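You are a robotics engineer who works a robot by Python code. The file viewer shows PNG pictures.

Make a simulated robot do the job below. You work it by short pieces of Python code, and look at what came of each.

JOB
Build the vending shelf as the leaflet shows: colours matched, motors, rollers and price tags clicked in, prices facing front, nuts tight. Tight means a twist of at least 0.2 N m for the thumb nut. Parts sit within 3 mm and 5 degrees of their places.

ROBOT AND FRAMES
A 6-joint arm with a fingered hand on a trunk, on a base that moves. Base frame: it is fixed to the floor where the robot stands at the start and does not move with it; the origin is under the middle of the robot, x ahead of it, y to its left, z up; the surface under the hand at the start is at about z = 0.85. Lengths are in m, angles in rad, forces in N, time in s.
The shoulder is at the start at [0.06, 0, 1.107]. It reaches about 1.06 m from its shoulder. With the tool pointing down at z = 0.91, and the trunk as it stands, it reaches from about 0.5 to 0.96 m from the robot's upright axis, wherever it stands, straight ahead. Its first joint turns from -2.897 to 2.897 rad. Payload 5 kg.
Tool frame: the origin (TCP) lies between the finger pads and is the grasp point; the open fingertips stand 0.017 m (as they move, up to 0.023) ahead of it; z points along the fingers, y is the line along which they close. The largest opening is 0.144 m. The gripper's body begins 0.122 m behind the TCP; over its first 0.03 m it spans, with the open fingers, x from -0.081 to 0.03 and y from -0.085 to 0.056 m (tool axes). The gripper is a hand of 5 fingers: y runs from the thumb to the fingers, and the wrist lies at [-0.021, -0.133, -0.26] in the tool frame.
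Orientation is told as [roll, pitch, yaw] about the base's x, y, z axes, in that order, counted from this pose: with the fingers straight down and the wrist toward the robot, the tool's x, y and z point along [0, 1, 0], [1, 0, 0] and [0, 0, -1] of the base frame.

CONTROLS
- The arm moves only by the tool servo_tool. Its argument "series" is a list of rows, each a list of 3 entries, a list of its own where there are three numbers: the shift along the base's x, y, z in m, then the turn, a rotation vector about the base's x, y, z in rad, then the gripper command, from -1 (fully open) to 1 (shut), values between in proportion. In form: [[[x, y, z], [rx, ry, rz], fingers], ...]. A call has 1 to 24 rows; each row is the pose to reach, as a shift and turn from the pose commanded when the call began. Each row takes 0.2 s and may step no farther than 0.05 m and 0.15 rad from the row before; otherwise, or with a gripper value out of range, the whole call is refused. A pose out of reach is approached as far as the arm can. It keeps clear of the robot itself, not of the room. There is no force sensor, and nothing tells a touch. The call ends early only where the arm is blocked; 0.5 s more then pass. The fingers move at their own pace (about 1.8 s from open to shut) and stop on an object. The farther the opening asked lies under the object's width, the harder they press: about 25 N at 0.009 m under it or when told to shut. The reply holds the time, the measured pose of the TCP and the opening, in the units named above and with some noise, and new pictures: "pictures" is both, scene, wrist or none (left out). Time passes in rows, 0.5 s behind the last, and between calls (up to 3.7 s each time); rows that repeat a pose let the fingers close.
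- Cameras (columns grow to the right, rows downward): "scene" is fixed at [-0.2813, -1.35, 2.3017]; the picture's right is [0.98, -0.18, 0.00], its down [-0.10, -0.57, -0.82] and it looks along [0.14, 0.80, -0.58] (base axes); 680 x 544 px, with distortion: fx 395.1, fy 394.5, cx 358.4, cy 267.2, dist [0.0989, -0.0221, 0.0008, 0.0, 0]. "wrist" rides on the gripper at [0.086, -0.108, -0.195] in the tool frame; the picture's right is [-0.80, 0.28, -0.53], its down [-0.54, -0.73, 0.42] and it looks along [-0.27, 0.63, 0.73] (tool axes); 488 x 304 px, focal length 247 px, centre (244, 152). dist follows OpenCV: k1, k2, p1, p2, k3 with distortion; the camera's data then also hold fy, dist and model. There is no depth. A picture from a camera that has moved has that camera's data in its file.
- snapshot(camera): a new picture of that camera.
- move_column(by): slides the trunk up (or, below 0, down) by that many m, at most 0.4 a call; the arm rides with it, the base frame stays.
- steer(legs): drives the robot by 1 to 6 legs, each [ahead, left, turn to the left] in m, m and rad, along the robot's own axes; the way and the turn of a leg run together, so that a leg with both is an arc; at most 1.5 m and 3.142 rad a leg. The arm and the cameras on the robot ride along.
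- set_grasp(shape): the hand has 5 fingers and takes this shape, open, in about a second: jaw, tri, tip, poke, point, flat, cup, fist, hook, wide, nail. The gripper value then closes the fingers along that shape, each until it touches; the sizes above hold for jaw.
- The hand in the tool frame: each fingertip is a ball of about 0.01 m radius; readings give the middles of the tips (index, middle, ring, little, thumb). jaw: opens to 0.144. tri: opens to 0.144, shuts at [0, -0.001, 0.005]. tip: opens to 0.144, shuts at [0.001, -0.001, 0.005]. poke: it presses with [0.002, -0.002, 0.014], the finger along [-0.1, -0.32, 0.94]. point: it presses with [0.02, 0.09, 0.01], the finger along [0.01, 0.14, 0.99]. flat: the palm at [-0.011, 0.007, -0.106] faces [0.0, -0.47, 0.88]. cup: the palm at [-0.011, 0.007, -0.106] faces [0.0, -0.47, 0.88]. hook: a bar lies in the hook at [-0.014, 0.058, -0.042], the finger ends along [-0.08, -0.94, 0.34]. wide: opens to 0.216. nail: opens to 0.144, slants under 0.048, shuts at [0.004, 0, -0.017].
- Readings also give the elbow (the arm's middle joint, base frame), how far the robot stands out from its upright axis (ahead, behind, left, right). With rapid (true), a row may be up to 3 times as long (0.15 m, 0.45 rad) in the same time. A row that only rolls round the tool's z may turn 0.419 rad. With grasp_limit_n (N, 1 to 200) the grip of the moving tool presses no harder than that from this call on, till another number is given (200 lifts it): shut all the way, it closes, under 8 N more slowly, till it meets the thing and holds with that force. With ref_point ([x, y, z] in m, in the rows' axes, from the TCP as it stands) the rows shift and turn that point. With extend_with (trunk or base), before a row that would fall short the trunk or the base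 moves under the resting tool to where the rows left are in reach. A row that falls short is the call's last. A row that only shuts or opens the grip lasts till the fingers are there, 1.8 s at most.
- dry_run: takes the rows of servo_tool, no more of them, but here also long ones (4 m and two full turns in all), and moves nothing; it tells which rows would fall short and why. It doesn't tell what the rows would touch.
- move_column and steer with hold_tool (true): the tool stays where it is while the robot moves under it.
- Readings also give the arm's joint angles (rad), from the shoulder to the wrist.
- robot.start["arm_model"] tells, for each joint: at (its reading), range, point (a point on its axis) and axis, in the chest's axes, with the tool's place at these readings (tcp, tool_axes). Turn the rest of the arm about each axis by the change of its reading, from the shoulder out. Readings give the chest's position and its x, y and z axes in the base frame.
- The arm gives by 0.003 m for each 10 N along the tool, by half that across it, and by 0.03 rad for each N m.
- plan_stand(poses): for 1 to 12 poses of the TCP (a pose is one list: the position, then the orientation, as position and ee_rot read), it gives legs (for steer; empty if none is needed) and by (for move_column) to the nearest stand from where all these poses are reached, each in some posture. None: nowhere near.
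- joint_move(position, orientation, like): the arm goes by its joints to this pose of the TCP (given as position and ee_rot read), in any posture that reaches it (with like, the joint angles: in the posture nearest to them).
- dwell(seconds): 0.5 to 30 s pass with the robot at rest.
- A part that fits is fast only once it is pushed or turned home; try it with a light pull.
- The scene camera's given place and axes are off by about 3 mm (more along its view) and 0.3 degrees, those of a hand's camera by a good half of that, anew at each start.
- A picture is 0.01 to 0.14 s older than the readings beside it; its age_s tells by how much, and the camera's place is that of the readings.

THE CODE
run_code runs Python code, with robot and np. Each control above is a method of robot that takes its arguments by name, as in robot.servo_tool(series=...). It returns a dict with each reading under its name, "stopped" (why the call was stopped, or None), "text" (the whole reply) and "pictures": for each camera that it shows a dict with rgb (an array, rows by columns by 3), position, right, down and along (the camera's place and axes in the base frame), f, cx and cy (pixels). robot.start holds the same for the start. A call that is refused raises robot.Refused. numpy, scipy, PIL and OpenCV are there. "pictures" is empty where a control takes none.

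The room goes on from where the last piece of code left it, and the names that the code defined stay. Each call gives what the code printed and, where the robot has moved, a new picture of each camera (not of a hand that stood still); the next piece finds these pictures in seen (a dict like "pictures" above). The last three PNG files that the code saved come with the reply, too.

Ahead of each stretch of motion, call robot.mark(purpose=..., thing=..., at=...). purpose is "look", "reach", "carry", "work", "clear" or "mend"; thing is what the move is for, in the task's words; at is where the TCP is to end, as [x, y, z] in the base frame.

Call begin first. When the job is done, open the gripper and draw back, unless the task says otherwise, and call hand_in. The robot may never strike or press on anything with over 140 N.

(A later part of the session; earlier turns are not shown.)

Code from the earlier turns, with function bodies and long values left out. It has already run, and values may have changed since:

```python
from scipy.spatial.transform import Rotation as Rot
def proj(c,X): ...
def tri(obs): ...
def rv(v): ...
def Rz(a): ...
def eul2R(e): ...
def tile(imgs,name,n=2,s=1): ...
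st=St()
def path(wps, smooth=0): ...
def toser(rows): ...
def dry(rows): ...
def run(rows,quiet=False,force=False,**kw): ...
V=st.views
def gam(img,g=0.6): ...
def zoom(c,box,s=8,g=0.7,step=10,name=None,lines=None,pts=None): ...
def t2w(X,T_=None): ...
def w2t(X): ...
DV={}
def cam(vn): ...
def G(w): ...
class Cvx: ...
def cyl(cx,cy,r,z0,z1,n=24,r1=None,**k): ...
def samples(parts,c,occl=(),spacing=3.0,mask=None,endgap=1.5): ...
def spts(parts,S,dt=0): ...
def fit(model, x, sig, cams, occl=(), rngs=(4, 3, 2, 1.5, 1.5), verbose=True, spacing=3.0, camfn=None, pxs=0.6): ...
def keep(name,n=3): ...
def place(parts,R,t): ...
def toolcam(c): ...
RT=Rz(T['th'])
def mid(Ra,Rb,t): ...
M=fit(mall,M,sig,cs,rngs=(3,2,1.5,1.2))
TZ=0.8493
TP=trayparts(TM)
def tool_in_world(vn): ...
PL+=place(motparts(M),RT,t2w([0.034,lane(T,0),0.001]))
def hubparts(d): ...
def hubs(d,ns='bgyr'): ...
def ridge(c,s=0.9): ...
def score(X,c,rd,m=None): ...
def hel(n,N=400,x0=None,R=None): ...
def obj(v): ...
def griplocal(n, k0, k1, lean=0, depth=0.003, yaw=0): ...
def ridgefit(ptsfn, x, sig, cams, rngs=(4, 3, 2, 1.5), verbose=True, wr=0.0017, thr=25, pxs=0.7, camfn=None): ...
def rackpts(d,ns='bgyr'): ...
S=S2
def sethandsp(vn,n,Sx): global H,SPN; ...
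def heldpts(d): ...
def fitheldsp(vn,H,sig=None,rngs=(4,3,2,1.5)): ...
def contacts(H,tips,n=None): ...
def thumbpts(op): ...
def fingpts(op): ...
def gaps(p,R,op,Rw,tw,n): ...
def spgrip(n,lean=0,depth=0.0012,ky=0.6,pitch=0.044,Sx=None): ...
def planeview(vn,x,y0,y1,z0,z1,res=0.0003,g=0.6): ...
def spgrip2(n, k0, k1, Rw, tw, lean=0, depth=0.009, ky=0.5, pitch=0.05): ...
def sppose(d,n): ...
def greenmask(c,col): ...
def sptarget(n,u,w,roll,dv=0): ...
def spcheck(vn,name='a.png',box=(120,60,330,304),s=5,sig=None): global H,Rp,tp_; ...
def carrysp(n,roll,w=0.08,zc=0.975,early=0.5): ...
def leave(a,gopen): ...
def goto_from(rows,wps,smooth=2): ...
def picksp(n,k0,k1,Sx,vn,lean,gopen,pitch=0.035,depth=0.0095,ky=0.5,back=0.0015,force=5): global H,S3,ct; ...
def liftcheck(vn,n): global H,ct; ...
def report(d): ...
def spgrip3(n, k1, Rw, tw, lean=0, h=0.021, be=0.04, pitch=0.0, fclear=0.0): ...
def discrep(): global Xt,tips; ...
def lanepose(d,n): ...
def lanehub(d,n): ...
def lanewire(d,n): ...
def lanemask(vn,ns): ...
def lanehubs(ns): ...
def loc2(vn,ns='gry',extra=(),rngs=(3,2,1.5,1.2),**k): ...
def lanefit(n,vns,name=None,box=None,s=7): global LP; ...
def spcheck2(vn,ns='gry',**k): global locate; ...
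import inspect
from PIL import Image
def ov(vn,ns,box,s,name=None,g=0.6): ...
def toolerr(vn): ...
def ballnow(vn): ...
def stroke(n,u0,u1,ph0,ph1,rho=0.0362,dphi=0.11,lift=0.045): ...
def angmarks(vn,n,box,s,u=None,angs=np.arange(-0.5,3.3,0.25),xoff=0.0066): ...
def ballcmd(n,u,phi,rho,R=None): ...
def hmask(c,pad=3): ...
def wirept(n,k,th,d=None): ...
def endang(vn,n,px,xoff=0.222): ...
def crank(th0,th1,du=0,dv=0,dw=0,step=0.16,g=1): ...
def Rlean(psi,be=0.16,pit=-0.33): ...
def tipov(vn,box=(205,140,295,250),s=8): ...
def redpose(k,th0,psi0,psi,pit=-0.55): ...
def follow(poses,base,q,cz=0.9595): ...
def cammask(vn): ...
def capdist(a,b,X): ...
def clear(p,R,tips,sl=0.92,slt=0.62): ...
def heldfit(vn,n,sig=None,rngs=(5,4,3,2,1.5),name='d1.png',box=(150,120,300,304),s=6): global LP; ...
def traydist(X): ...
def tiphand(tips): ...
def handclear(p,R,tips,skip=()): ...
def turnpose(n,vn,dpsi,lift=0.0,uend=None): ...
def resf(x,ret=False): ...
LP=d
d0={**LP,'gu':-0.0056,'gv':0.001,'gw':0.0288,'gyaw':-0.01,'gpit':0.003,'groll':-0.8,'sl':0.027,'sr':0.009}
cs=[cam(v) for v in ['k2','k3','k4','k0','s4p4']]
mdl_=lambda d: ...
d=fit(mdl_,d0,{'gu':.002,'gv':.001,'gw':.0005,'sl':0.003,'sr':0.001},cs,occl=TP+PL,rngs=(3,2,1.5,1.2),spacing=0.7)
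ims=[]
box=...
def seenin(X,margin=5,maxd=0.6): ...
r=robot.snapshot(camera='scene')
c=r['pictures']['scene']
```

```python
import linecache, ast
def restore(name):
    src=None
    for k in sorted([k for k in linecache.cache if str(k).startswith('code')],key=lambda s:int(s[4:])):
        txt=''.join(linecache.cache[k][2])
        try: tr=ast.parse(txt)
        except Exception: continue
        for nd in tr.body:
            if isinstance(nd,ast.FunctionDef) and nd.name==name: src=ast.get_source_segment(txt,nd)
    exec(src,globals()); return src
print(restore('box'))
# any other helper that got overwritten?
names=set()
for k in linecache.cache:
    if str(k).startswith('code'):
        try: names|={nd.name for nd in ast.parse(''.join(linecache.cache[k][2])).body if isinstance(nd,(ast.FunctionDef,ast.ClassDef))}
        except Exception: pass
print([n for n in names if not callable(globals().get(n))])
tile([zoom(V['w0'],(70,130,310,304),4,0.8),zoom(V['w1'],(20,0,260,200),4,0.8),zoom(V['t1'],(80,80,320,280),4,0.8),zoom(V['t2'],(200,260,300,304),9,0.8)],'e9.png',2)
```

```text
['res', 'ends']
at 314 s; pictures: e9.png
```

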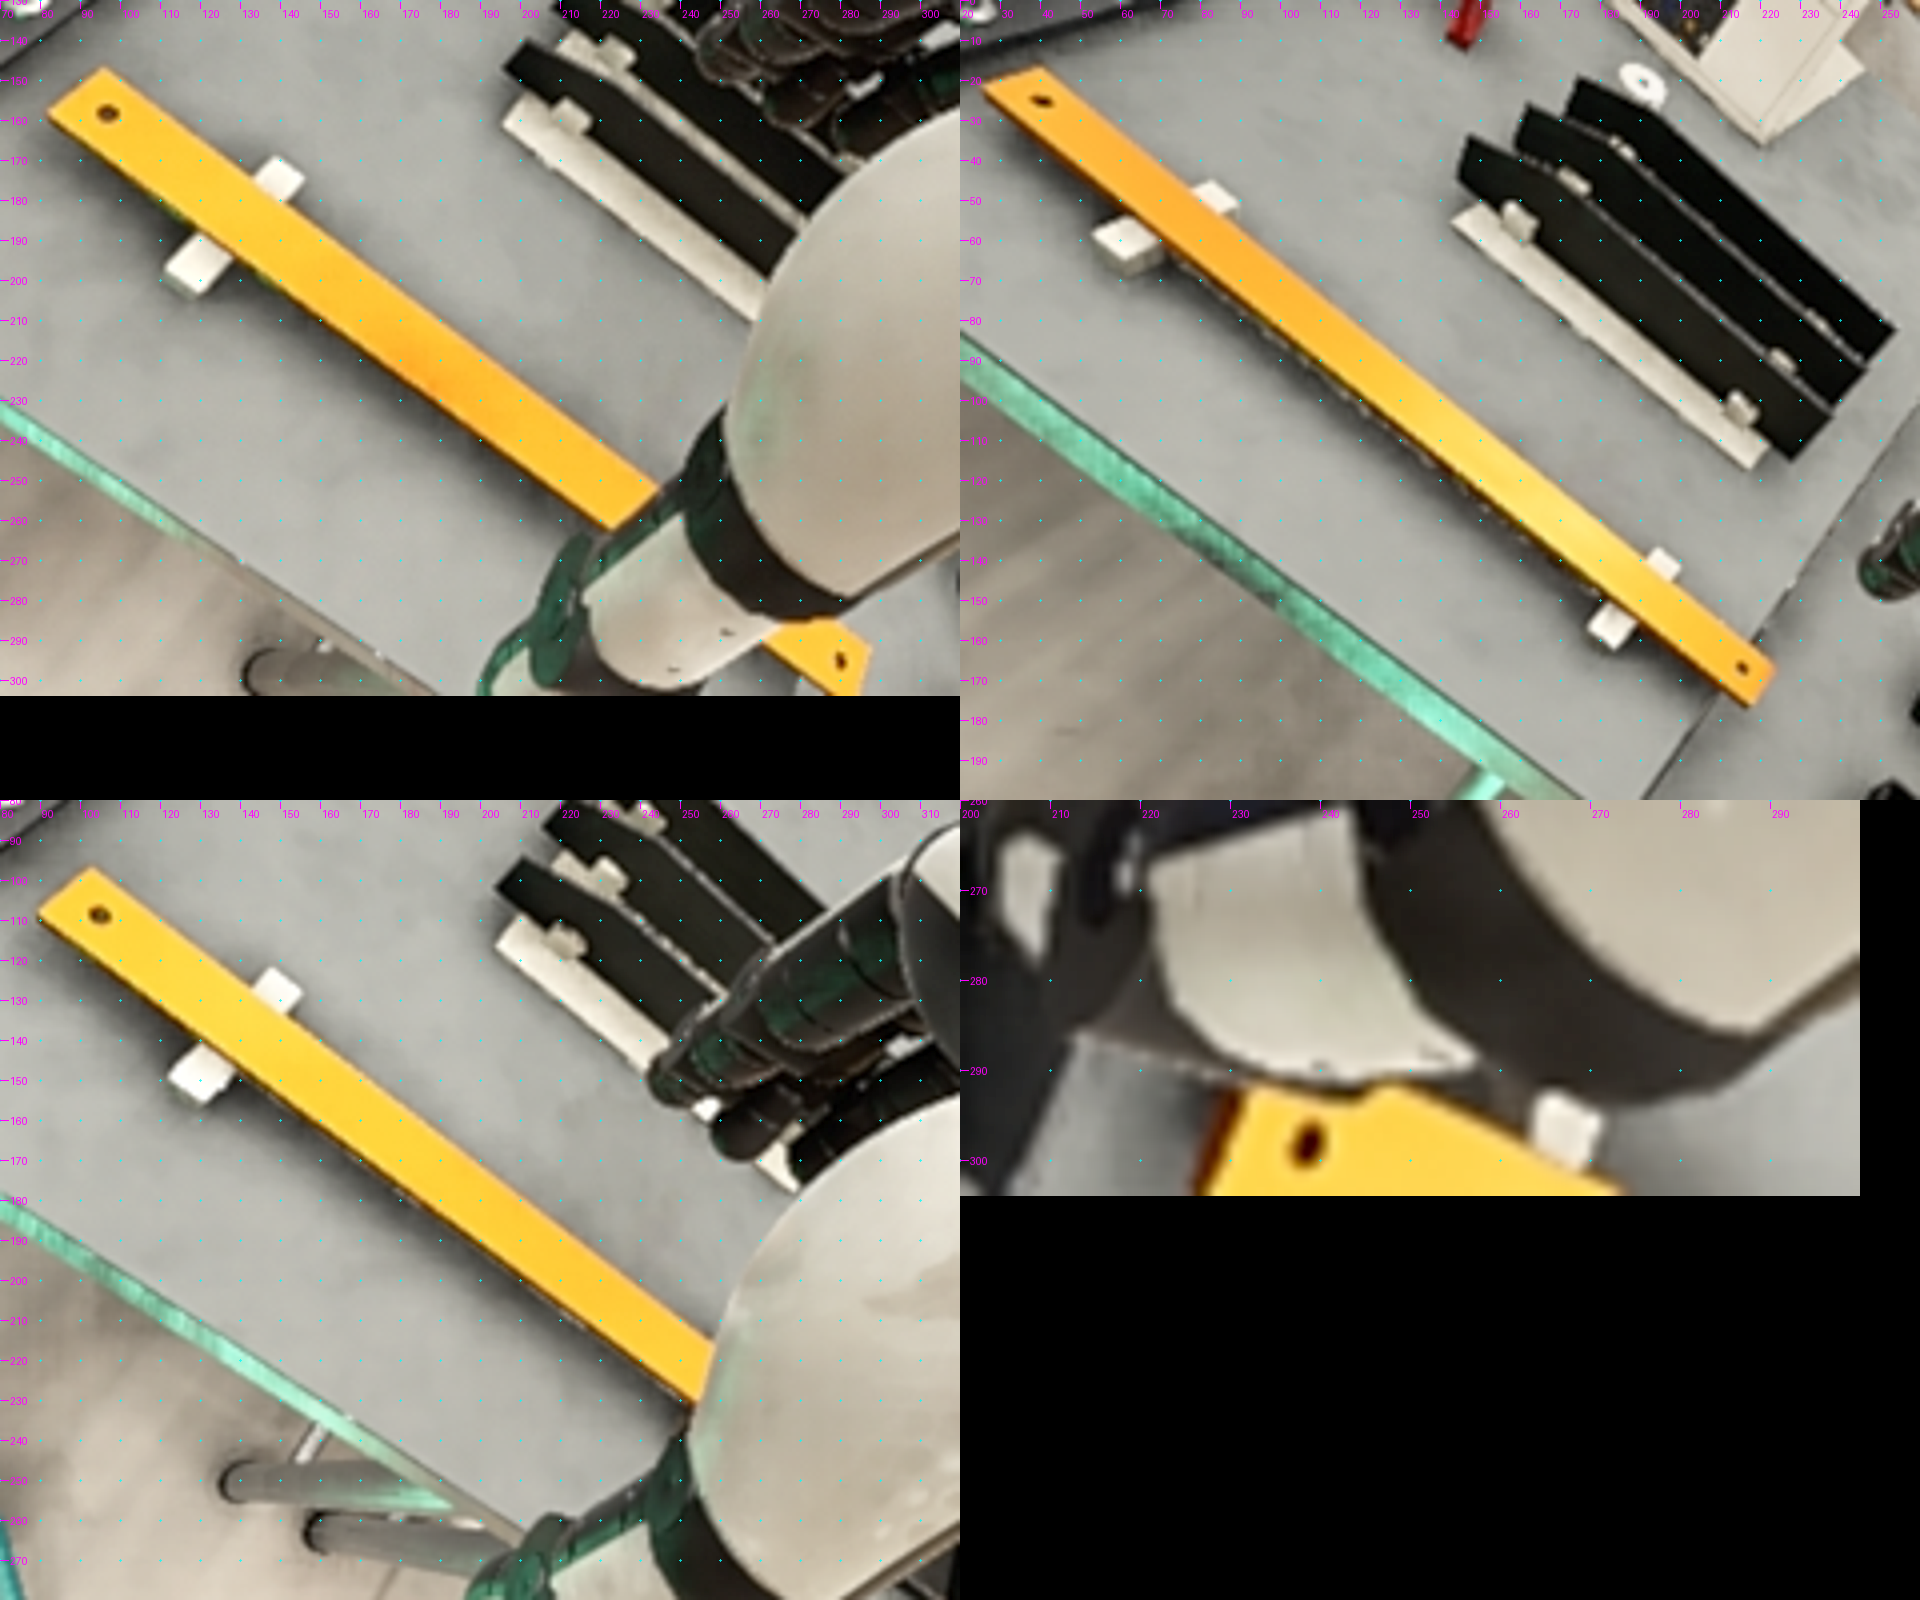

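```python
def barparts(d):   # origin: centre of the top face; x across, y along
    ring=lambda a,b,s:not(a>=16 and b>=16)
    return [box(-d['W']/2,d['W']/2,-d['L']/2,d['L']/2,-d['t'],0)]+[cyl(d['hx'],s*d['hs'],d['hr'],-0.0005,0.00002,16,skip=ring) for s in (1,-1)]
def barw(d): return place(barparts(d),Rz(d['a']),[d['x'],d['y'],d['z']])
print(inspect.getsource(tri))
hl=tri([cam('w0'),cam('w1'),cam('t1'),cam('t2')],[(96.8,158.2),(40.5,25.2),(105,108.7),(238.7,298.2)]); hr_=tri([cam('w0'),cam('w1')],[(280.3,295.2),(215.7,166.8)]); print(hl,hr_)
```

```text
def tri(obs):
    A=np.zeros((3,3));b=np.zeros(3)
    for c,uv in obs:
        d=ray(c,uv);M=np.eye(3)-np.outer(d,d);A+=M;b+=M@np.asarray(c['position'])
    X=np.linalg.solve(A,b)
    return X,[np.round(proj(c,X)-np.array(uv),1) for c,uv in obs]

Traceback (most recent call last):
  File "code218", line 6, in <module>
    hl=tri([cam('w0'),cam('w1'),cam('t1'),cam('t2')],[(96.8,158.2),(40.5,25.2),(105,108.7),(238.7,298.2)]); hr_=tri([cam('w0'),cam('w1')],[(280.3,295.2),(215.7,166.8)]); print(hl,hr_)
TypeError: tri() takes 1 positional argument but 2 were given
at 314 s; pictures: none, as the robot has not moved
```

```python
hl,e1=tri(list(zip([cam('w0'),cam('w1'),cam('t1'),cam('t2')],[(96.8,158.2),(40.5,25.2),(105,108.7),(238.7,298.2)]))); hr_,e2=tri(list(zip([cam('w0'),cam('w1')],[(280.3,295.2),(215.7,166.8)]))); print(hl,e1,hr_,e2,np.linalg.norm(hl-hr_))
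cen=(hl+hr_)/2; dd=hl-hr_
B=dict(x=cen[0],y=cen[1],z=0.871,a=np.arctan2(-dd[0],dd[1]),L=0.41,W=0.028,t=0.005,hx=0.0,hs=0.188,hr=0.004)
cs=[cam(v) for v in ['w0','w1','t1','t2']]
for c in cs: c['mask']=hmask(c,6)
B=fit(barw,B,dict(x=.005,y=.005,z=.004,a=.02,L=.01,W=.005,t=.002,hx=.002,hs=.002,hr=.001),cs,rngs=(4,3,2,1.5,1.2),spacing=1.5)
ims=[]
for c,bx in zip(cs[:3],[(70,135,150,210),(20,5,100,80),(80,85,160,160)]):
    P_=barw(B); ims.append(zoom(c,bx,8,0.8,pts=spts(P_,samples(P_,c,(),1.5,None,0.3))))
c=cs[1]; ims.append(zoom(c,(160,115,240,190),8,0.8,pts=spts(P_,samples(P_,c,(),1.5,None,0.3))))
c=cs[3]; ims.append(zoom(c,(215,275,295,304),8,0.8,pts=spts(P_,samples(P_,c,(),1.5,None,0.3))))
tile(ims,'f1.png',3)
```

```text
[ 0.3018 -0.2654  0.8697] [array([0.2, 0.1]), array([-0.2, -0.3]), array([-0.1,  0.2]), array([-0. , -0.2])] [ 0.2479 -0.638   0.8706] [array([-0.1,  0.1]), array([ 0.1, -0.1])] 0.3764578354304484
n [324, 467, 340, 24] med res 0.07 x=275.7(0.1) y=-452.0(0.3) z=867.6(0.2) a=-143.6(0.3) L=406.4(0.5) W=26.9(0.1) t=0.1(0.2) hx=0.4(0.7) hs=188.6(1.4) hr=3.4(0.4)
at 314 s; pictures: f1.png
```

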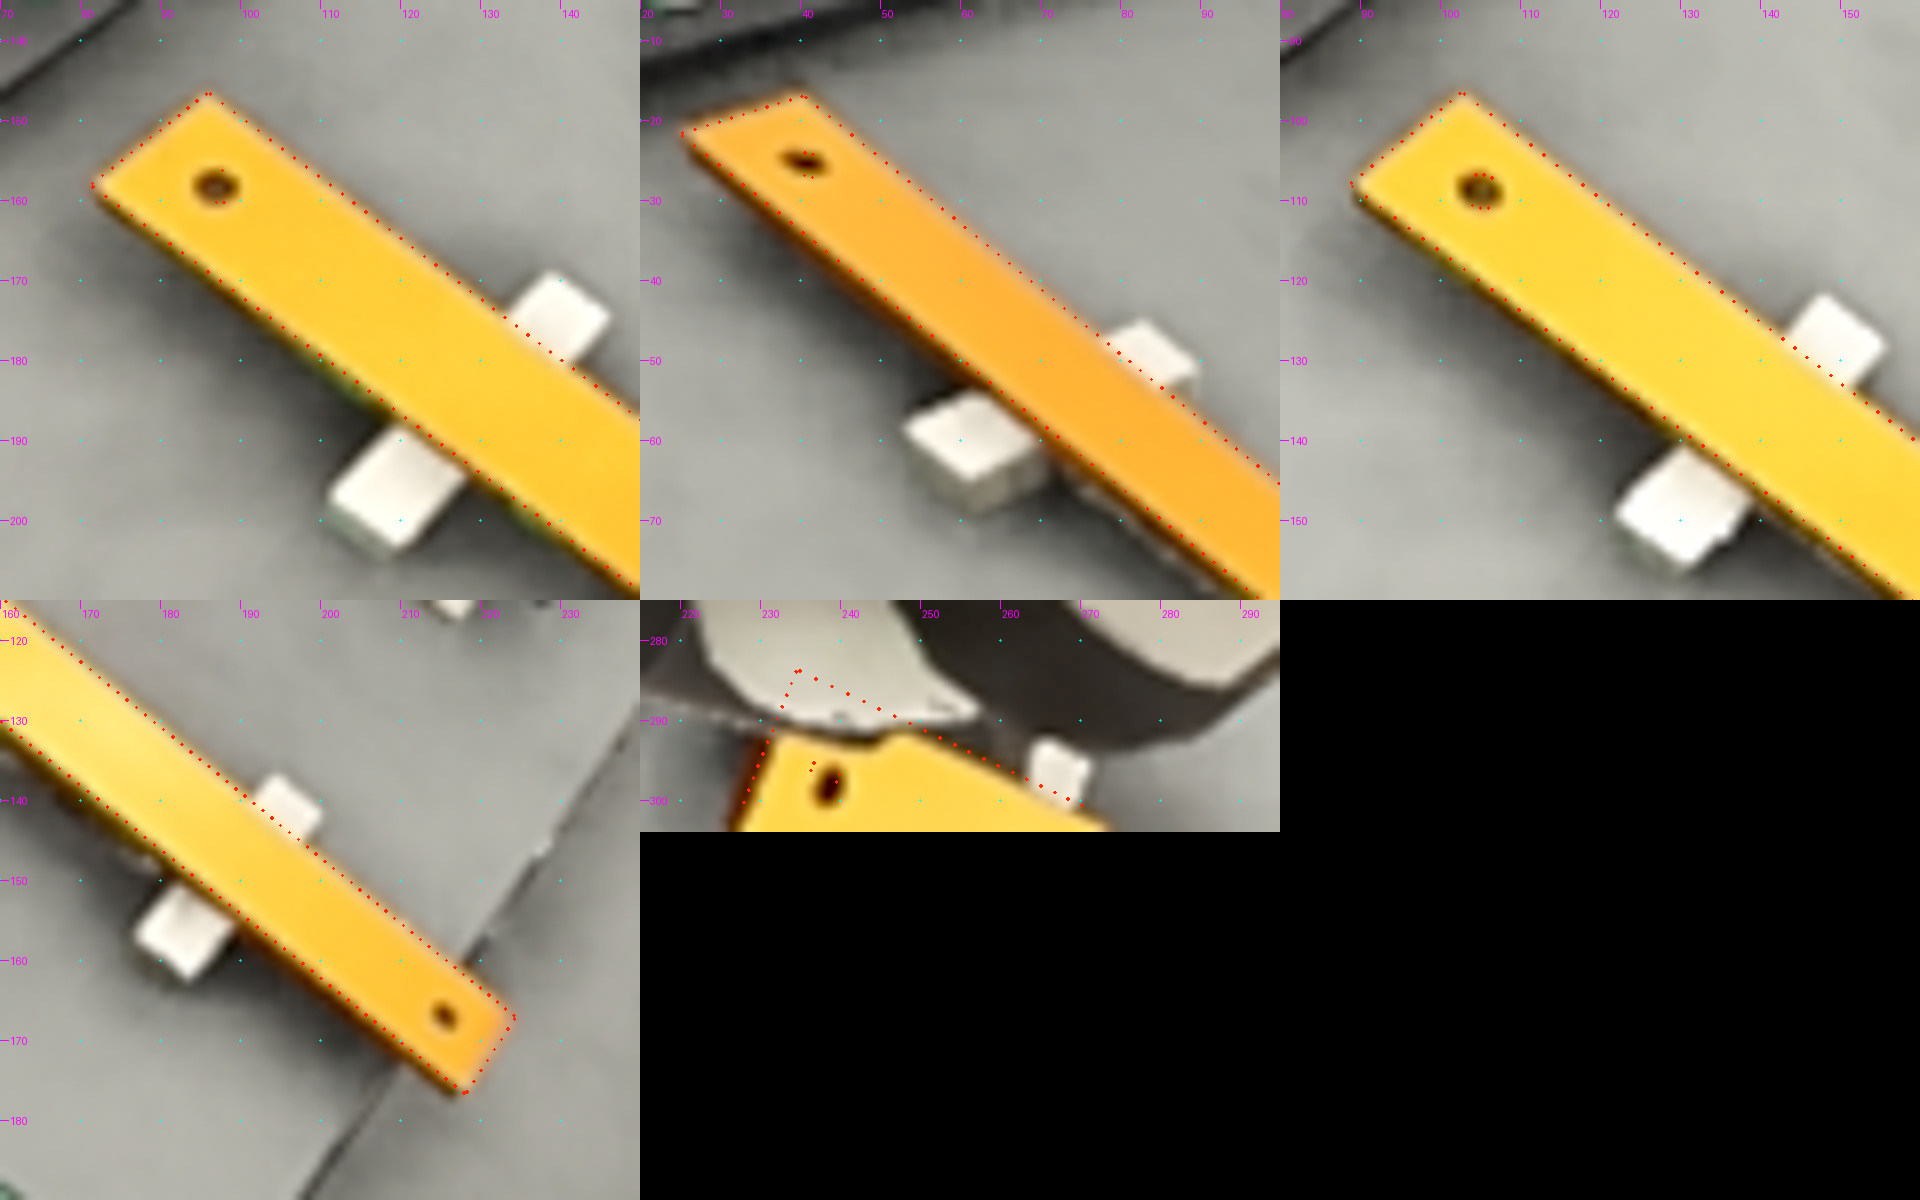

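```python
B.update(t=0.006,W=0.0262,hr=0.0035,hs=0.1882,hx=0.0,z=0.869,x=0.2753,y=-0.4518)
RB=Rz(B['a'])@eul2R([0,0,0]); pb=np.array([B['x'],B['y'],B['z']-0.003])-RB@np.array([0,0,0.0048])
hov=pb+[0,0,0.075]
rows=path([(st.p+[-0.003,-0.02,0.04],mid(st.R,RB,0.2),st.g,0.035),(np.array([0.31,-0.2,1.0]),mid(st.R,RB,0.75),st.g,0.048),(hov+[0,0.03,0.02],RB,st.g,0.048),(hov,RB,st.g,0.04)],2)
for p,Rr,g in rows[:9]: print((w2t(p)*1000).round(0),handclear(p,Rr,st.r['fingertips']))
print(len(rows),dry(rows))
pl=t2w([0.0123,0,0.056]); print(robot.dry_run(series=toser([(hov,RB,st.g),(pl+[0,0,0.06],RB,st.g),(pl,RB,st.g)]))['text'])
```

```text
[-216.   62.  107.] front 62.4[10]  div 48.7[10]  floor 91.0[10]  g 61.9[0]  r 38.8[10]  b 95.6[10]  y 167.3[10]
[-216.   41.  121.] front 77.2[10]  div 70.5[10]  floor 105.9[10]  g 86.6[0]  r 50.4[10]  b 88.7[0]  y 154.1[10]
[-216.    5.  129.] front 85.5[10]  div 68.8[10]  floor 114.2[10]  g 117.5[1]  r 64.4[10]  b 73.4[0]  y 128.9[10]
[-216.  -39.  133.] front 89.5[10]  div 78.8[10]  floor 118.2[10]  g 155.2[2]  r 89.0[10]  b 63.8[0]  y 97.4[0]
[-215.  -86.  135.] front 92.4[10]  div 74.9[0]  floor 121.2[10]  g 197.2[2]  r 123.2[10]  b 73.1[0]  y 73.1[0]
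[-215. -133.  137.] front 94.8[10]  div 84.8[0]  floor 123.0[0]  g 239.7[10]  r 162.1[10]  b 98.3[0]  y 65.4[0]
[-215. -179.  136.] front 94.8[10]  div 75.0[0]  floor 121.9[0]  g 282.1[10]  r 202.2[10]  b 131.2[0]  y 75.8[0]
[-215. -224.  132.] front 100.3[10]  div 84.0[0]  floor 117.6[0]  g 323.6[10]  r 242.1[10]  b 166.9[0]  y 98.8[0]
[-216. -269.  126.] front 120.2[10]  div 108.7[10]  floor 111.0[0]  g 365.0[10]  r 282.4[10]  b 202.9[10]  y 129.7[0]
13 True
every row is in reach
fingertips at the last pose, as now bent (base frame): [[0.576, -0.057, 0.913], [0.554, -0.067, 0.986], [0.546, -0.089, 0.998], [0.541, -0.106, 1.007], [0.557, -0.049, 0.918]]
at 314 s; pictures: scene, wrist
```

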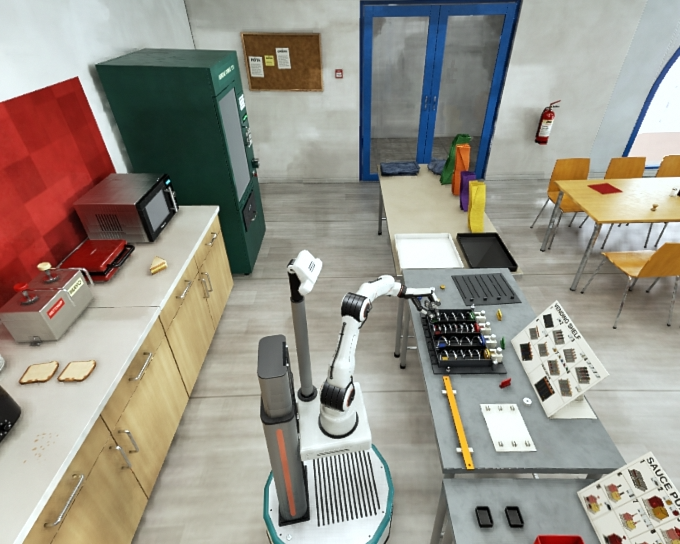

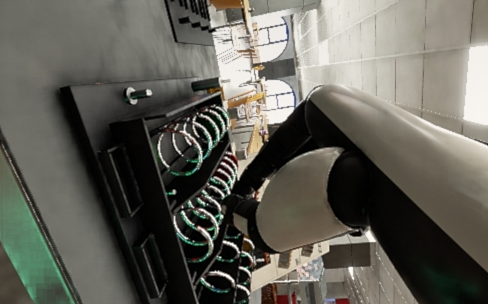

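```python
robot.mark(purpose='reach',thing='bar',at=[float(x) for x in pb])
run(rows[:7],grasp_limit_n=40)
r=robot.set_grasp(shape='tri'); st.r=r; st.g=-1; keep('b0')
hov=pb+[0,0,0.045]
rows=path([(hov+[0.005,0.05,0.04],RB,G(0.046),0.04),(hov,RB,G(0.046),0.02)],1); rows=[(p,R,G(0.046)) for p,R,g in rows]
run(rows); keep('b1'); print(st.r['fingertips'],st.r['joint angles'])
c=cam('b1'); c['mask']=hmask(c,4)
B1=fit(barw,B,dict(x=.003,y=.003,z=.002,a=.01,t=.002),[c],rngs=(4,3,2,1.5,1.2),spacing=1.5); P_=barw(B1)
zoom(c,(0,40,488,304),3,0.8,name='f2.png',pts=spts(P_,samples(P_,c,(),2.5,c['mask'],0.3)));
Image.fromarray(gam(V['b0']['rgb'],0.6)).resize((488*3,304*3),Image.BICUBIC).save('f3.png')
```

```text
t 315.7 pos [0.31, -0.1985, 0.9976] err mm [0.2 0.7 1. ] rot err [ 0.    -0.004 -0.   ] w 0.0063 stopped None
t 321.1 pos [0.2755, -0.4544, 0.9197] err mm [ 0.2 -2.6  3.9] rot err [-0.003 -0.001 -0.   ] w 0.0455 stopped None
[[0.0127, 0.0326, 0.0061], [-0.0121, 0.0329, 0.0052], [-0.0349, -0.0101, -0.0785], [-0.0516, -0.0119, -0.0882], [-0.0003, -0.0344, 0.0043]] [0.374, -0.208, 0.0, 2.21, 0.115, 0.602, -0.567]
n [358] med res 0.09 x=275.0(0.1) y=-451.9(0.1) z=869.6(0.2) a=-145.4(0.3) t=0.1(0.2)
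at 321 s; pictures: scene, wrist, f2.png, f3.png
```

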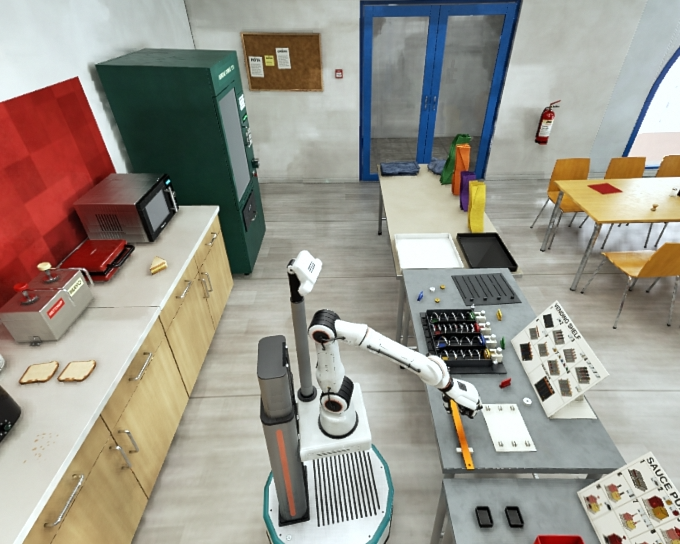

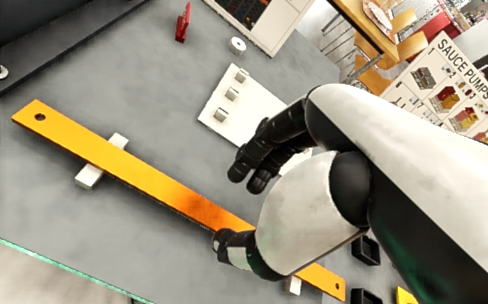

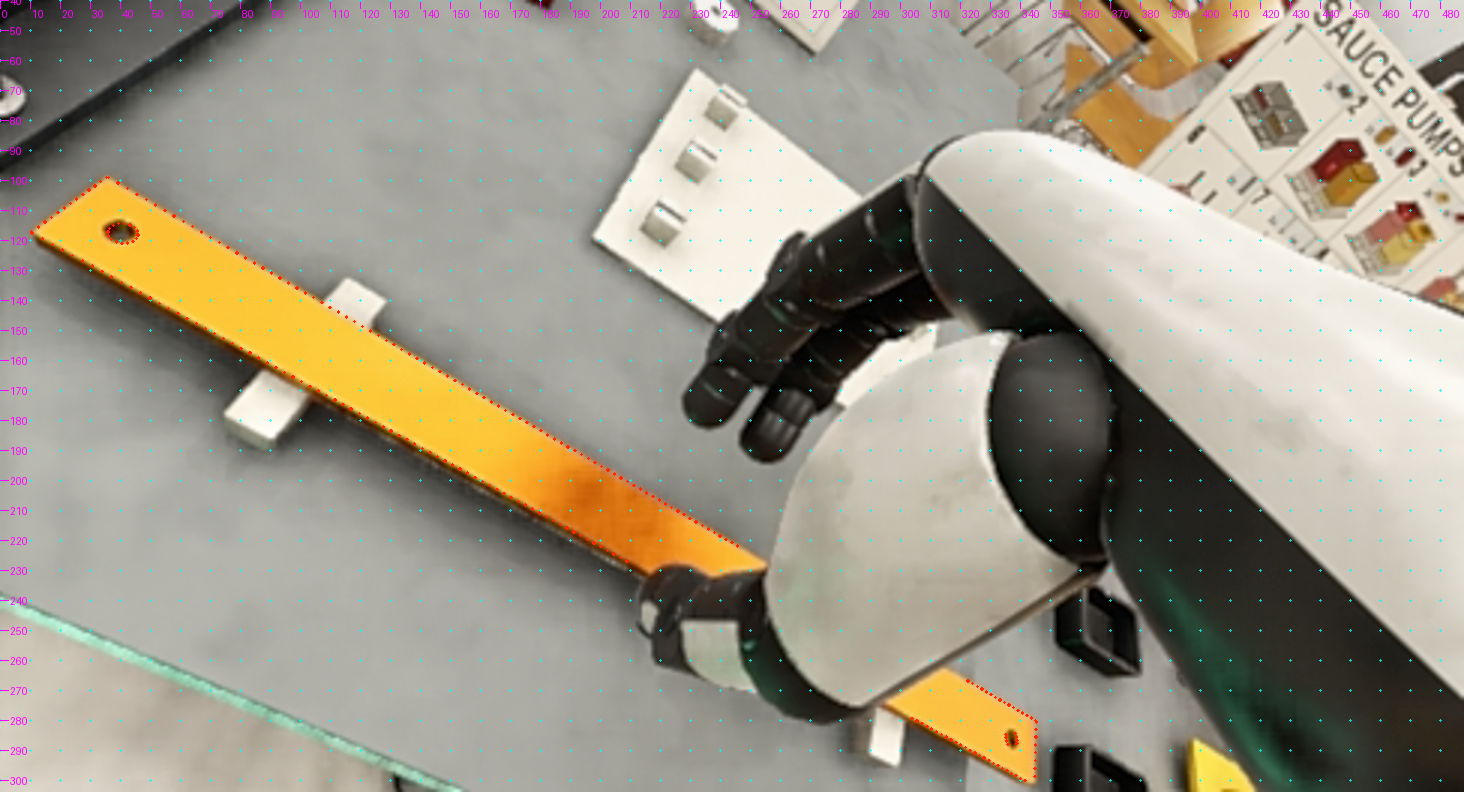

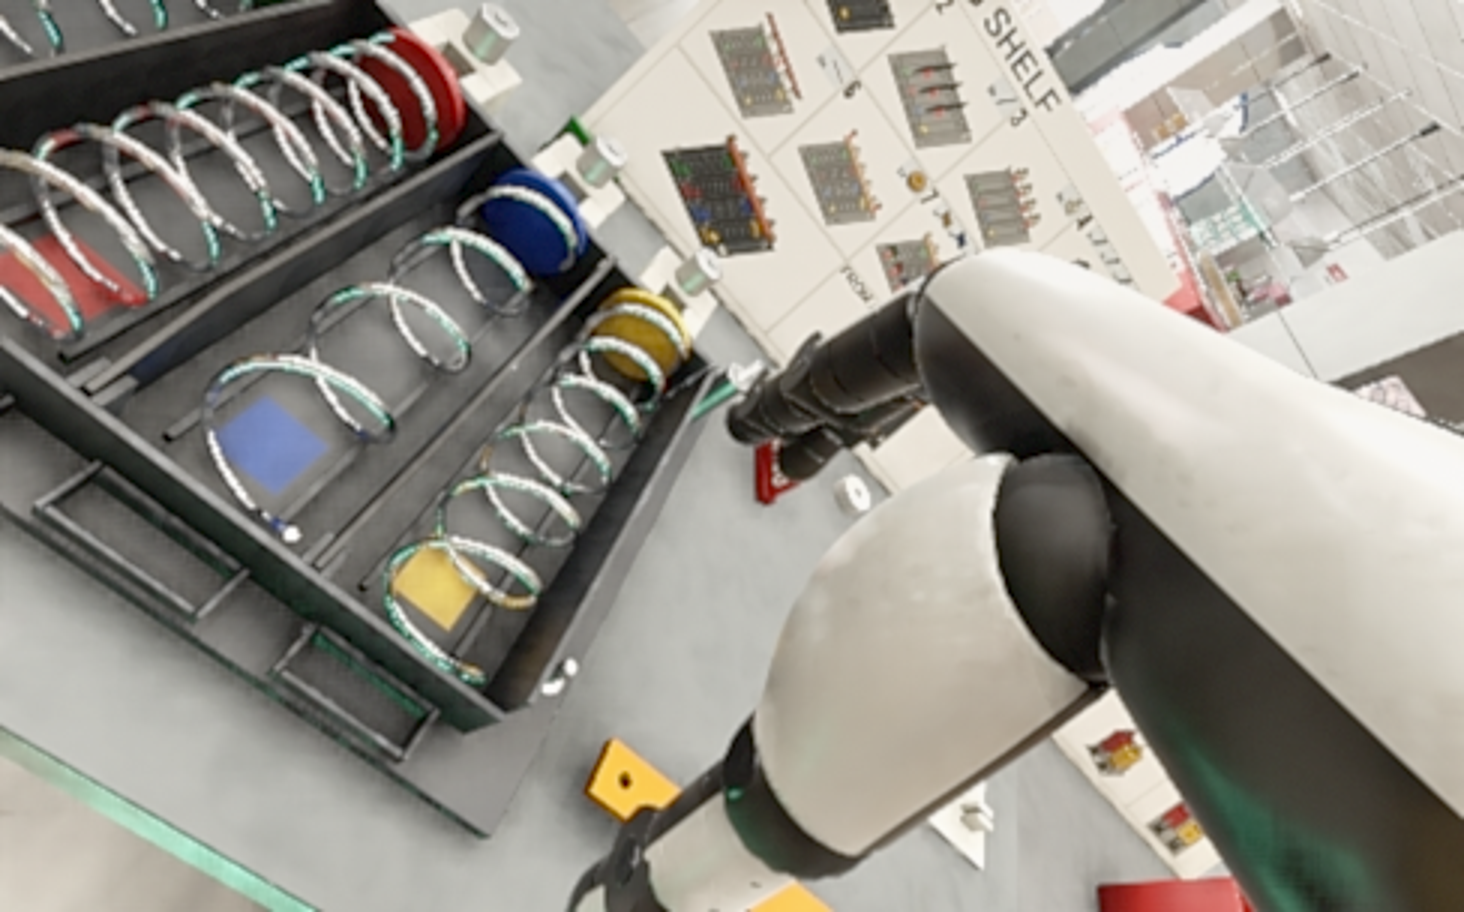

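```python
B.update(x=B1['x'],y=B1['y'],z=B1['z'],a=B1['a'],t=0.006)
loc2('b0','grby')
def blk(d): return place([box(-d['bl'],d['bl'],-d['bw'],d['bw'],TZ,d['bz'])],Rz(B['a']),[d['bx'],d['by'],0])
X0_=tri([(cam('w0'),(118.5,203)),(cam('b1'),(87,186)),(cam('t1'),(130,155))]); print(X0_)
cs=[cam(v) for v in ['w0','w1','t1','b1']]
for c in cs: c['mask']=hmask(c,4)
q=np.array([B['x'],B['y'],0])+Rz(B['a'])@[0,0.125,0]
K=fit(blk,dict(bx=q[0],by=q[1],bl=0.03,bw=0.008,bz=0.863),dict(bx=.003,by=.004,bl=.003,bw=.002,bz=.003),cs,occl=barw(B),rngs=(4,3,2,1.5,1.2),spacing=1.0)
ims=[]
for vn,bx in [('b0',(185,240,235,290)),('w1',(45,35,95,85)),('b1',(65,150,115,200))]:
    c=cam(vn); P_=barw(B)+blk(K); ims+=[zoom(c,bx,12,0.6),zoom(c,bx,12,0.6,pts=spts(P_,samples(P_,c,(),1.5,None,0.3)))]
tile(ims[::2]+ims[1::2],'f4.png',3)
```

```text
n [1579] med res 0.21 a=-0.7(0.1) b=-0.9(0.2) c=0.3(0.2) d=-0.5(0.6) e=0.6(0.6) f=1.3(0.3)
(array([ 0.257 , -0.327 ,  0.8773]), [array([-0.4, -0.1]), array([0.3, 0.3]), array([ 0.3, -0.1])])
n [83, 70, 77, 128] med res 0.23 bx=293.9(0.2) by=-325.1(0.1) bl=30.4(0.1) bw=7.9(0.1) bz=860.5(0.3)
at 321 s; pictures: f4.png
```

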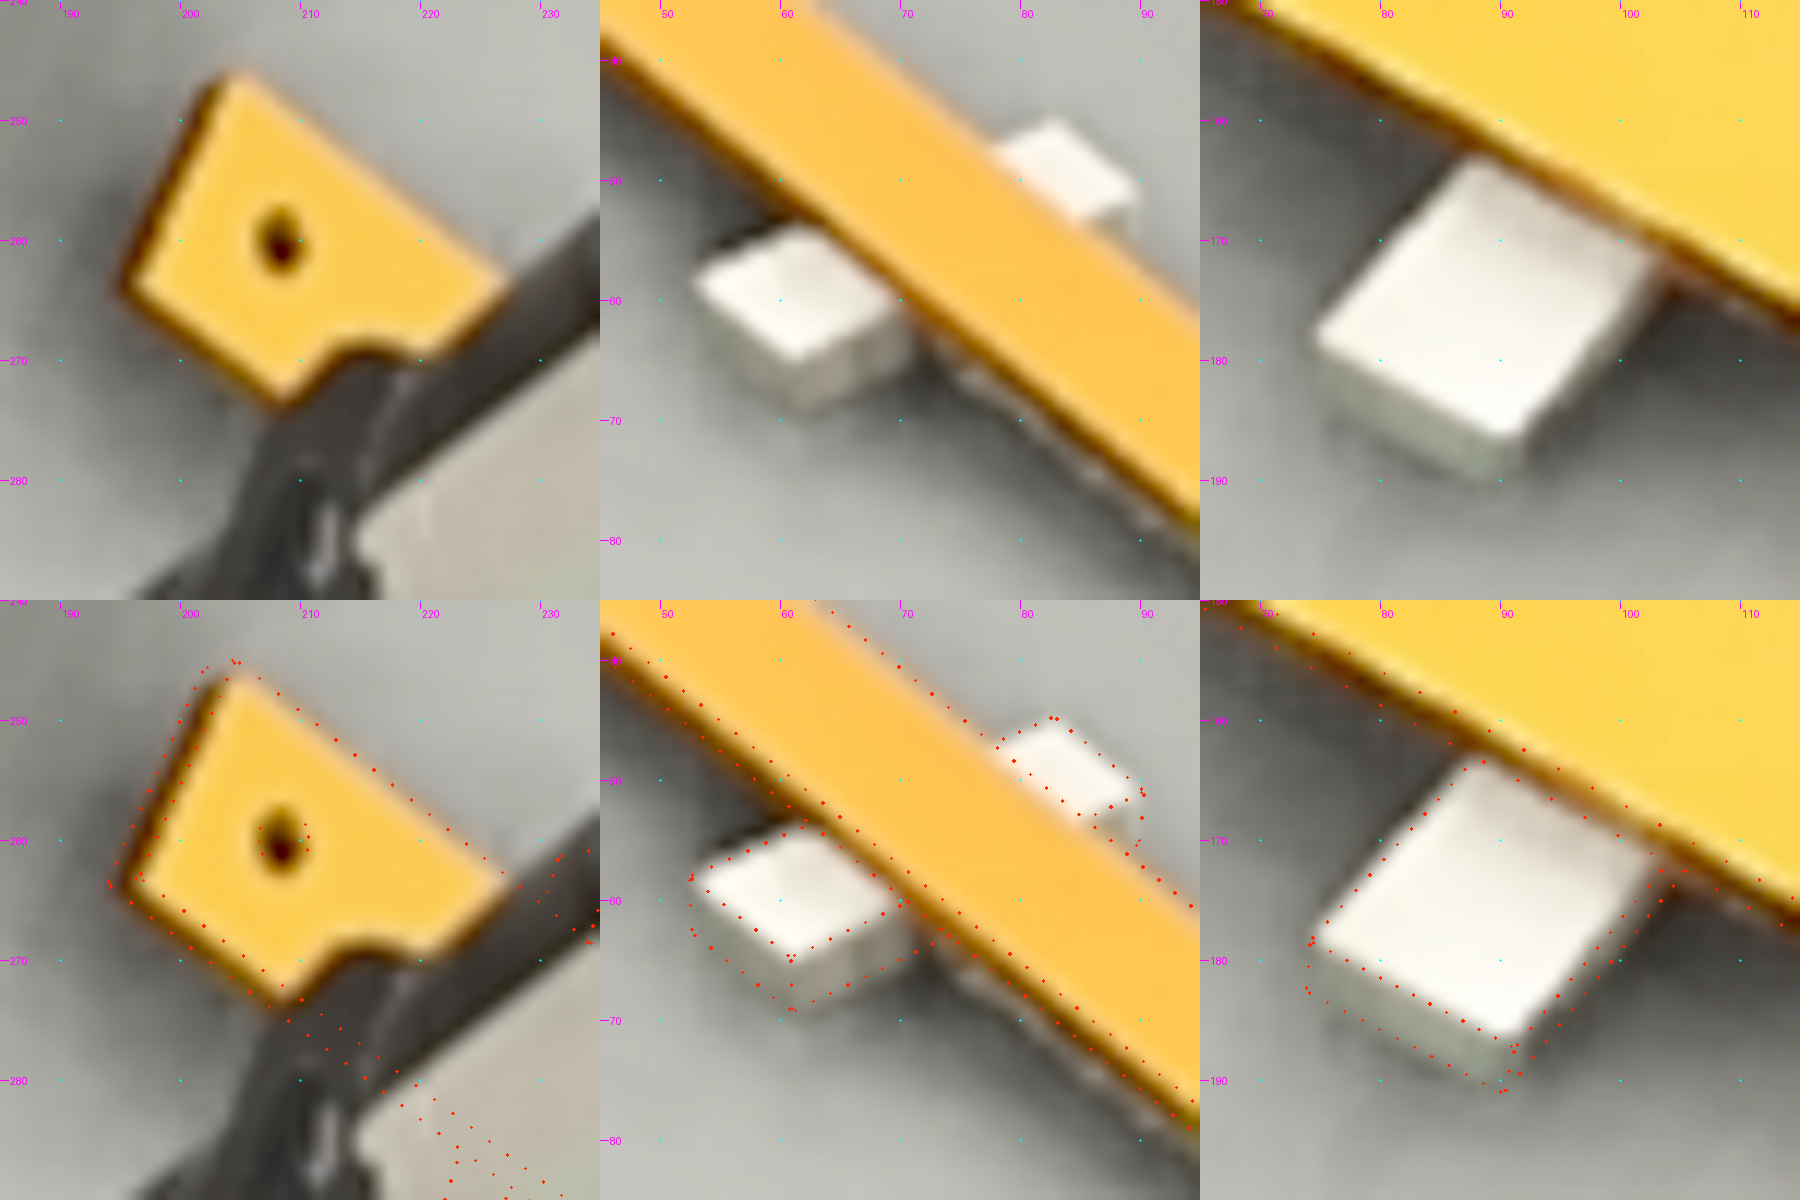

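```python
c=cam('b1'); c['mask']=hmask(c,4); B['z']=0.8678
B1=fit(barw,B,dict(x=.003,y=.003,z=.0003,a=.01,W=.002,L=.002),[c],rngs=(3,2,1.5,1.2),spacing=1.5)
B.update(x=B1['x'],y=B1['y'],a=B1['a'])
DV['b1']=np.zeros(6); pw,Rw=tool_in_world('b1'); OFF=pw-st.p; print(OFF*1000, Rot.from_matrix(Rw@st.R.T).as_rotvec())
RB=Rz(B['a'])@eul2R([0,0,0]); pb=np.array([B['x'],B['y'],B['z']-0.003])-RB@np.array([0,-0.0005,0.005])
rows=path([(pb-OFF,RB,st.g,0.012)]); rows.append(rows[-1])
run(rows); keep('b2'); DV['b2']=np.zeros(6); pw,Rw=tool_in_world('b2'); print('true-target',(pw-pb)*1000)
c=cam('b2'); c['mask']=hmask(c,4)
B2=fit(barw,{**B,'W':B1['W'],'L':B1['L']},dict(x=.003,y=.003,z=.002,a=.01),[c],rngs=(4,3,2,1.5,1.2),spacing=1.5)
print('bar centre in tool',((np.array([B2['x'],B2['y'],B2['z']-0.003])-pw)@Rw*1000).round(1),st.r['fingertips'])
```

```text
n [358] med res 0.12 x=275.6(0.1) y=-452.5(0.2) z=868.1(0.2) a=-145.5(0.3) W=26.3(0.1) L=408.8(0.5)
[-0.4749 -0.8455  3.324 ] [-0.0005 -0.0008 -0.0036]
t 322.5 pos [0.2761, -0.4511, 0.8684] err mm [-0.5  0.6  1.9] rot err [-0.002  0.001  0.002] w 0.0455 stopped None
true-target [-0.4609  2.644  -2.1774]
n [375] med res 0.16 x=276.1(0.1) y=-451.8(0.1) z=867.5(0.2) a=-145.2(0.3)
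bar centre in tool [-1.8  0.8  3.1] [[0.0127, 0.0326, 0.0061], [-0.0121, 0.0329, 0.0052], [-0.0349, -0.0101, -0.0785], [-0.0516, -0.0119, -0.0882], [-0.0003, -0.0344, 0.0043]]
at 323 s; pictures: scene, wrist
```

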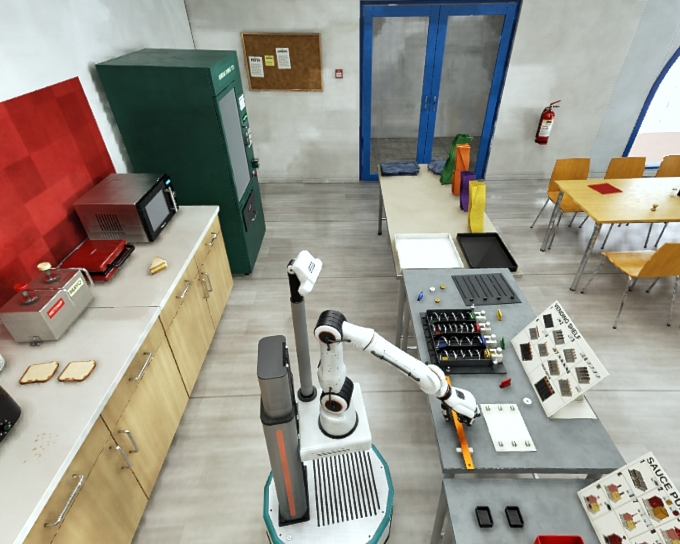

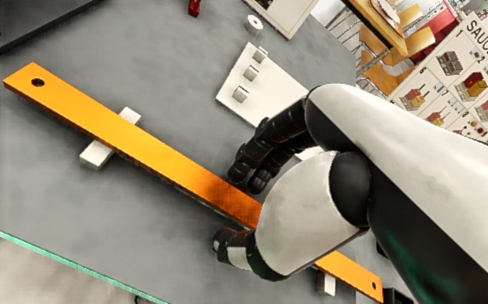

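```python
a=st.p+RB@np.array([-0.001,0.001,0])+[0,0,0.0016]
rows=[(a,RB,st.g),(a,RB,1),(a,RB,1),(a,RB,1),(a,RB,1)]
run(rows,grasp_limit_n=15); print(st.r['fingertips'])
robot.mark(purpose='carry',thing='bar',at=[float(x) for x in t2w([0.0123,0,0.06])])
rows=path([(a+[0,0,0.012],RB,1,0.006),(a+[0,0,0.035],RB,1,0.012)]); run(rows); keep('b3'); print(st.r['fingertips'])
B.update(W=0.0263,L=0.4075)
def barheld(h): return place(barparts(B),rv(np.array([h['rx'],h['ry'],h['rz']]))@np.array([[0,1,0],[1,0,0],[0,0,-1.]]),[h['x'],h['y'],h['z']])
def fitbar(vn,h,sig=None,rngs=(6,4,3,2,1.5,1.2),name=None):
    ct=toolcam(V[vn]); ct['mask']=hmask(V[vn],4)
    h=fit(barheld,h,sig or dict(x=.002,y=.002,z=.002,rx=.03,ry=.03,rz=.03),[ct],rngs=rngs,spacing=1.5)
    if name:
        P_=barheld(h); zoom(ct,(0,40,488,304),3,0.8,name=name,pts=spts(P_,samples(P_,ct,(),2.5,ct['mask'],0.3)))
    return h
HB=fitbar('b3',dict(x=-0.001,y=0,z=0.002,rx=0,ry=0,rz=0),name='f5.png')
```

```text
t 324.8 pos [0.2775, -0.4526, 0.8702] err mm [0.1 0.3 2.1] rot err [-0.003 -0.001  0.002] w 0.0197 stopped None
[[0.0117, 0.019, 0.0052], [-0.0137, 0.019, 0.0058], [-0.0354, -0.0097, -0.0894], [-0.0509, -0.0097, -0.0979], [0.0003, -0.0218, 0.0036]]
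t 326.1 pos [0.2778, -0.4525, 0.9061] err mm [0.4 0.4 3. ] rot err [-0.003 -0.001 -0.   ] w 0.0196 stopped None
[[0.0117, 0.019, 0.0052], [-0.0137, 0.019, 0.0058], [-0.0351, -0.0073, -0.0928], [-0.0528, -0.0074, -0.0995], [0.0003, -0.0218, 0.0036]]
n [354] med res 0.11 x=-1.3(0.6) y=-0.2(0.2) z=0.7(0.3) rx=11.7(7.0) ry=7.5(3.3) rz=9.9(1.8)
at 326 s; pictures: scene, wrist, f5.png
```

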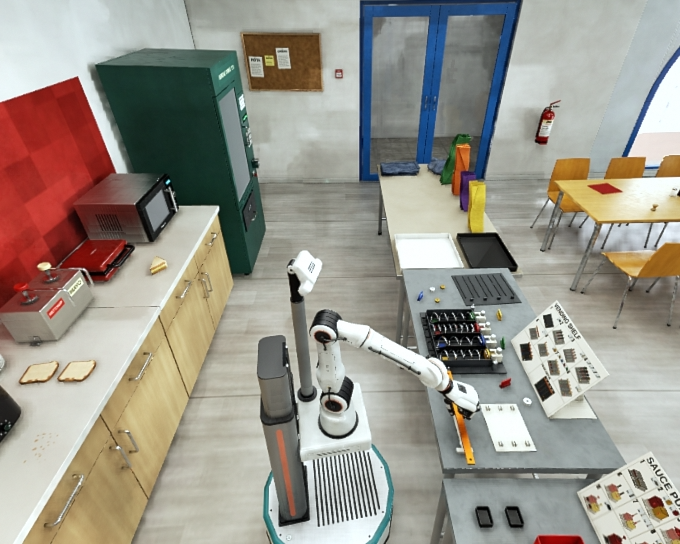

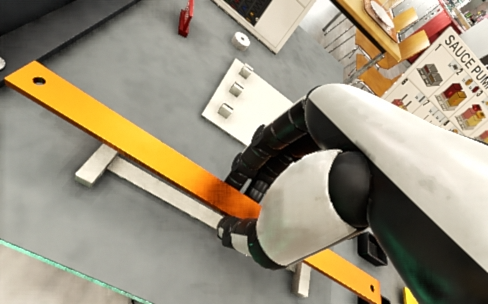

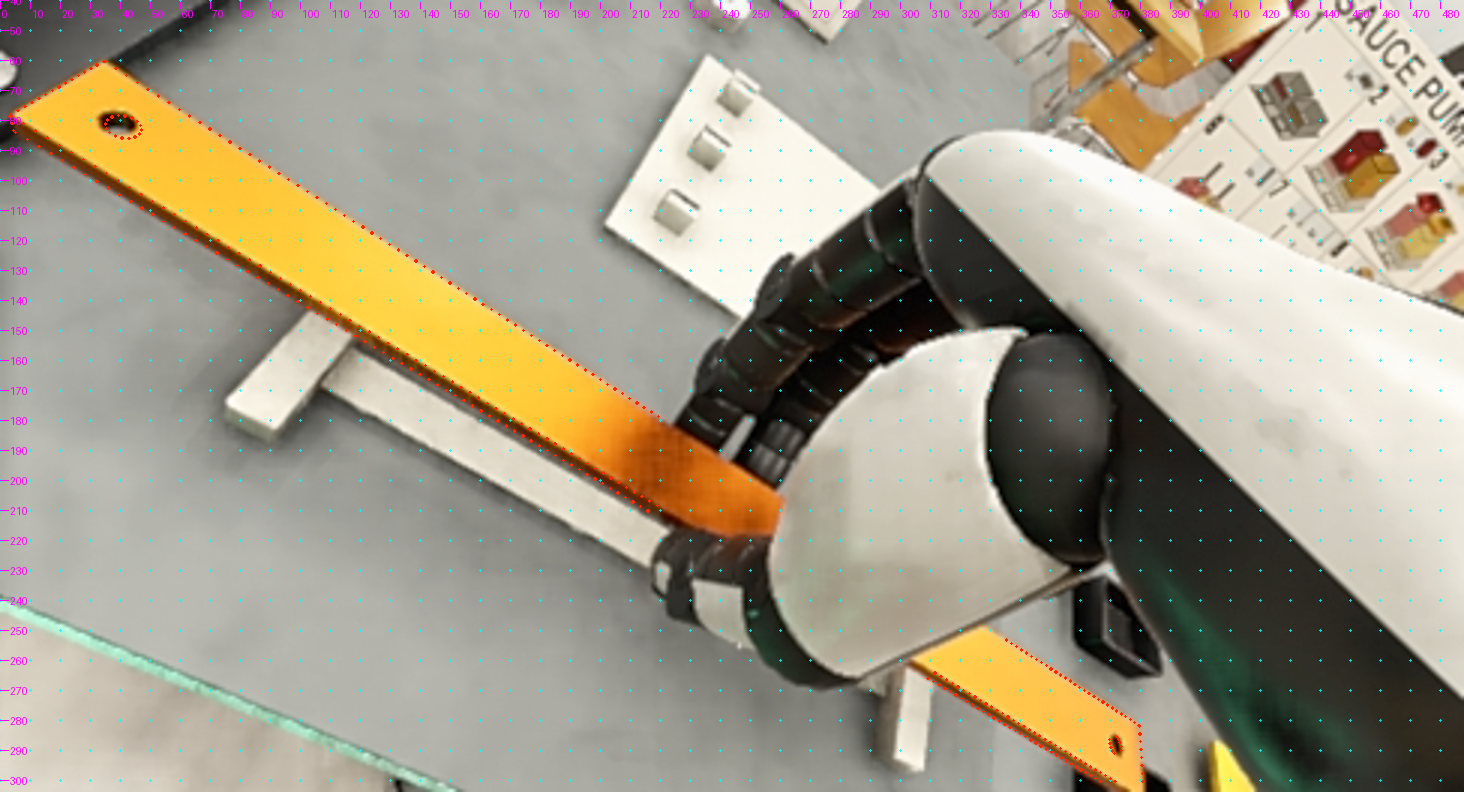

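```python
def barpose_t(h): return rv(np.array([h['rx'],h['ry'],h['rz']]))@np.array([[0,1,0],[1,0,0],[0,0,-1.]]),np.array([h['x'],h['y'],h['z']])
def tool4bar(h,u,v,wtop,yaw=0,tilt=0):
    Rw=RT@Rz(yaw)@rv(np.array([tilt,0,0])); tw=t2w([u,v,wtop]); Rh,th_=barpose_t(h); R=Rw@Rh.T; return tw-R@th_,R
h0={**HB,'rx':0.0}
pt_,Rt_=tool4bar(h0,0.0123,0,0.0676+0.006+0.013)
OFF=np.array([0,0,0.002])
rows=path([(st.p+[0.02,0.03,0.045],RB,1,0.03),(pt_+[-0.06,-0.08,0.03],Rt_,1,0.045),(pt_-OFF+[0,0,0.006],Rt_,1,0.03),(pt_-OFF,Rt_,1,0.006)],2); rows.append(rows[-1])
print([(w2t(p)*1000).round(0).tolist() for p,R,g in rows])
robot.mark(purpose='carry',thing='bar',at=[float(x) for x in pt_])
run(rows); keep('b4'); print(st.r['fingertips'],st.r['joint angles'])
HB=fitbar('b4',HB,name='f6.png')
```

```text
[[-202.0, -417.0, 64.0], [-191.0, -393.0, 81.0], [-175.0, -361.0, 90.0], [-155.0, -323.0, 95.0], [-135.0, -284.0, 99.0], [-115.0, -244.0, 103.0], [-95.0, -205.0, 106.0], [-75.0, -165.0, 110.0], [-56.0, -127.0, 113.0], [-38.0, -93.0, 113.0], [-24.0, -66.0, 110.0], [-11.0, -43.0, 104.0], [-0.0, -22.0, 98.0], [8.0, -7.0, 91.0], [12.0, 1.0, 85.0], [12.0, 1.0, 85.0]]
t 330.3 pos [0.5621, -0.0561, 0.949] err mm [ 1.1 -2.5  3.4] rot err [-0.001 -0.004  0.001] w 0.0196 stopped None
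[[0.0117, 0.019, 0.0052], [-0.0137, 0.019, 0.0058], [-0.0351, -0.0062, -0.0925], [-0.0526, -0.0079, -0.1011], [0.0003, -0.0218, 0.0036]] [-0.407, 0.705, 0.0, 0.948, -0.705, 1.117, 0.386]
n [361] med res 0.10 x=-0.6(0.6) y=0.2(0.2) z=1.2(0.3) rx=11.5(7.0) ry=2.9(3.3) rz=6.5(1.8)
at 330 s; pictures: scene, wrist, f6.png
```

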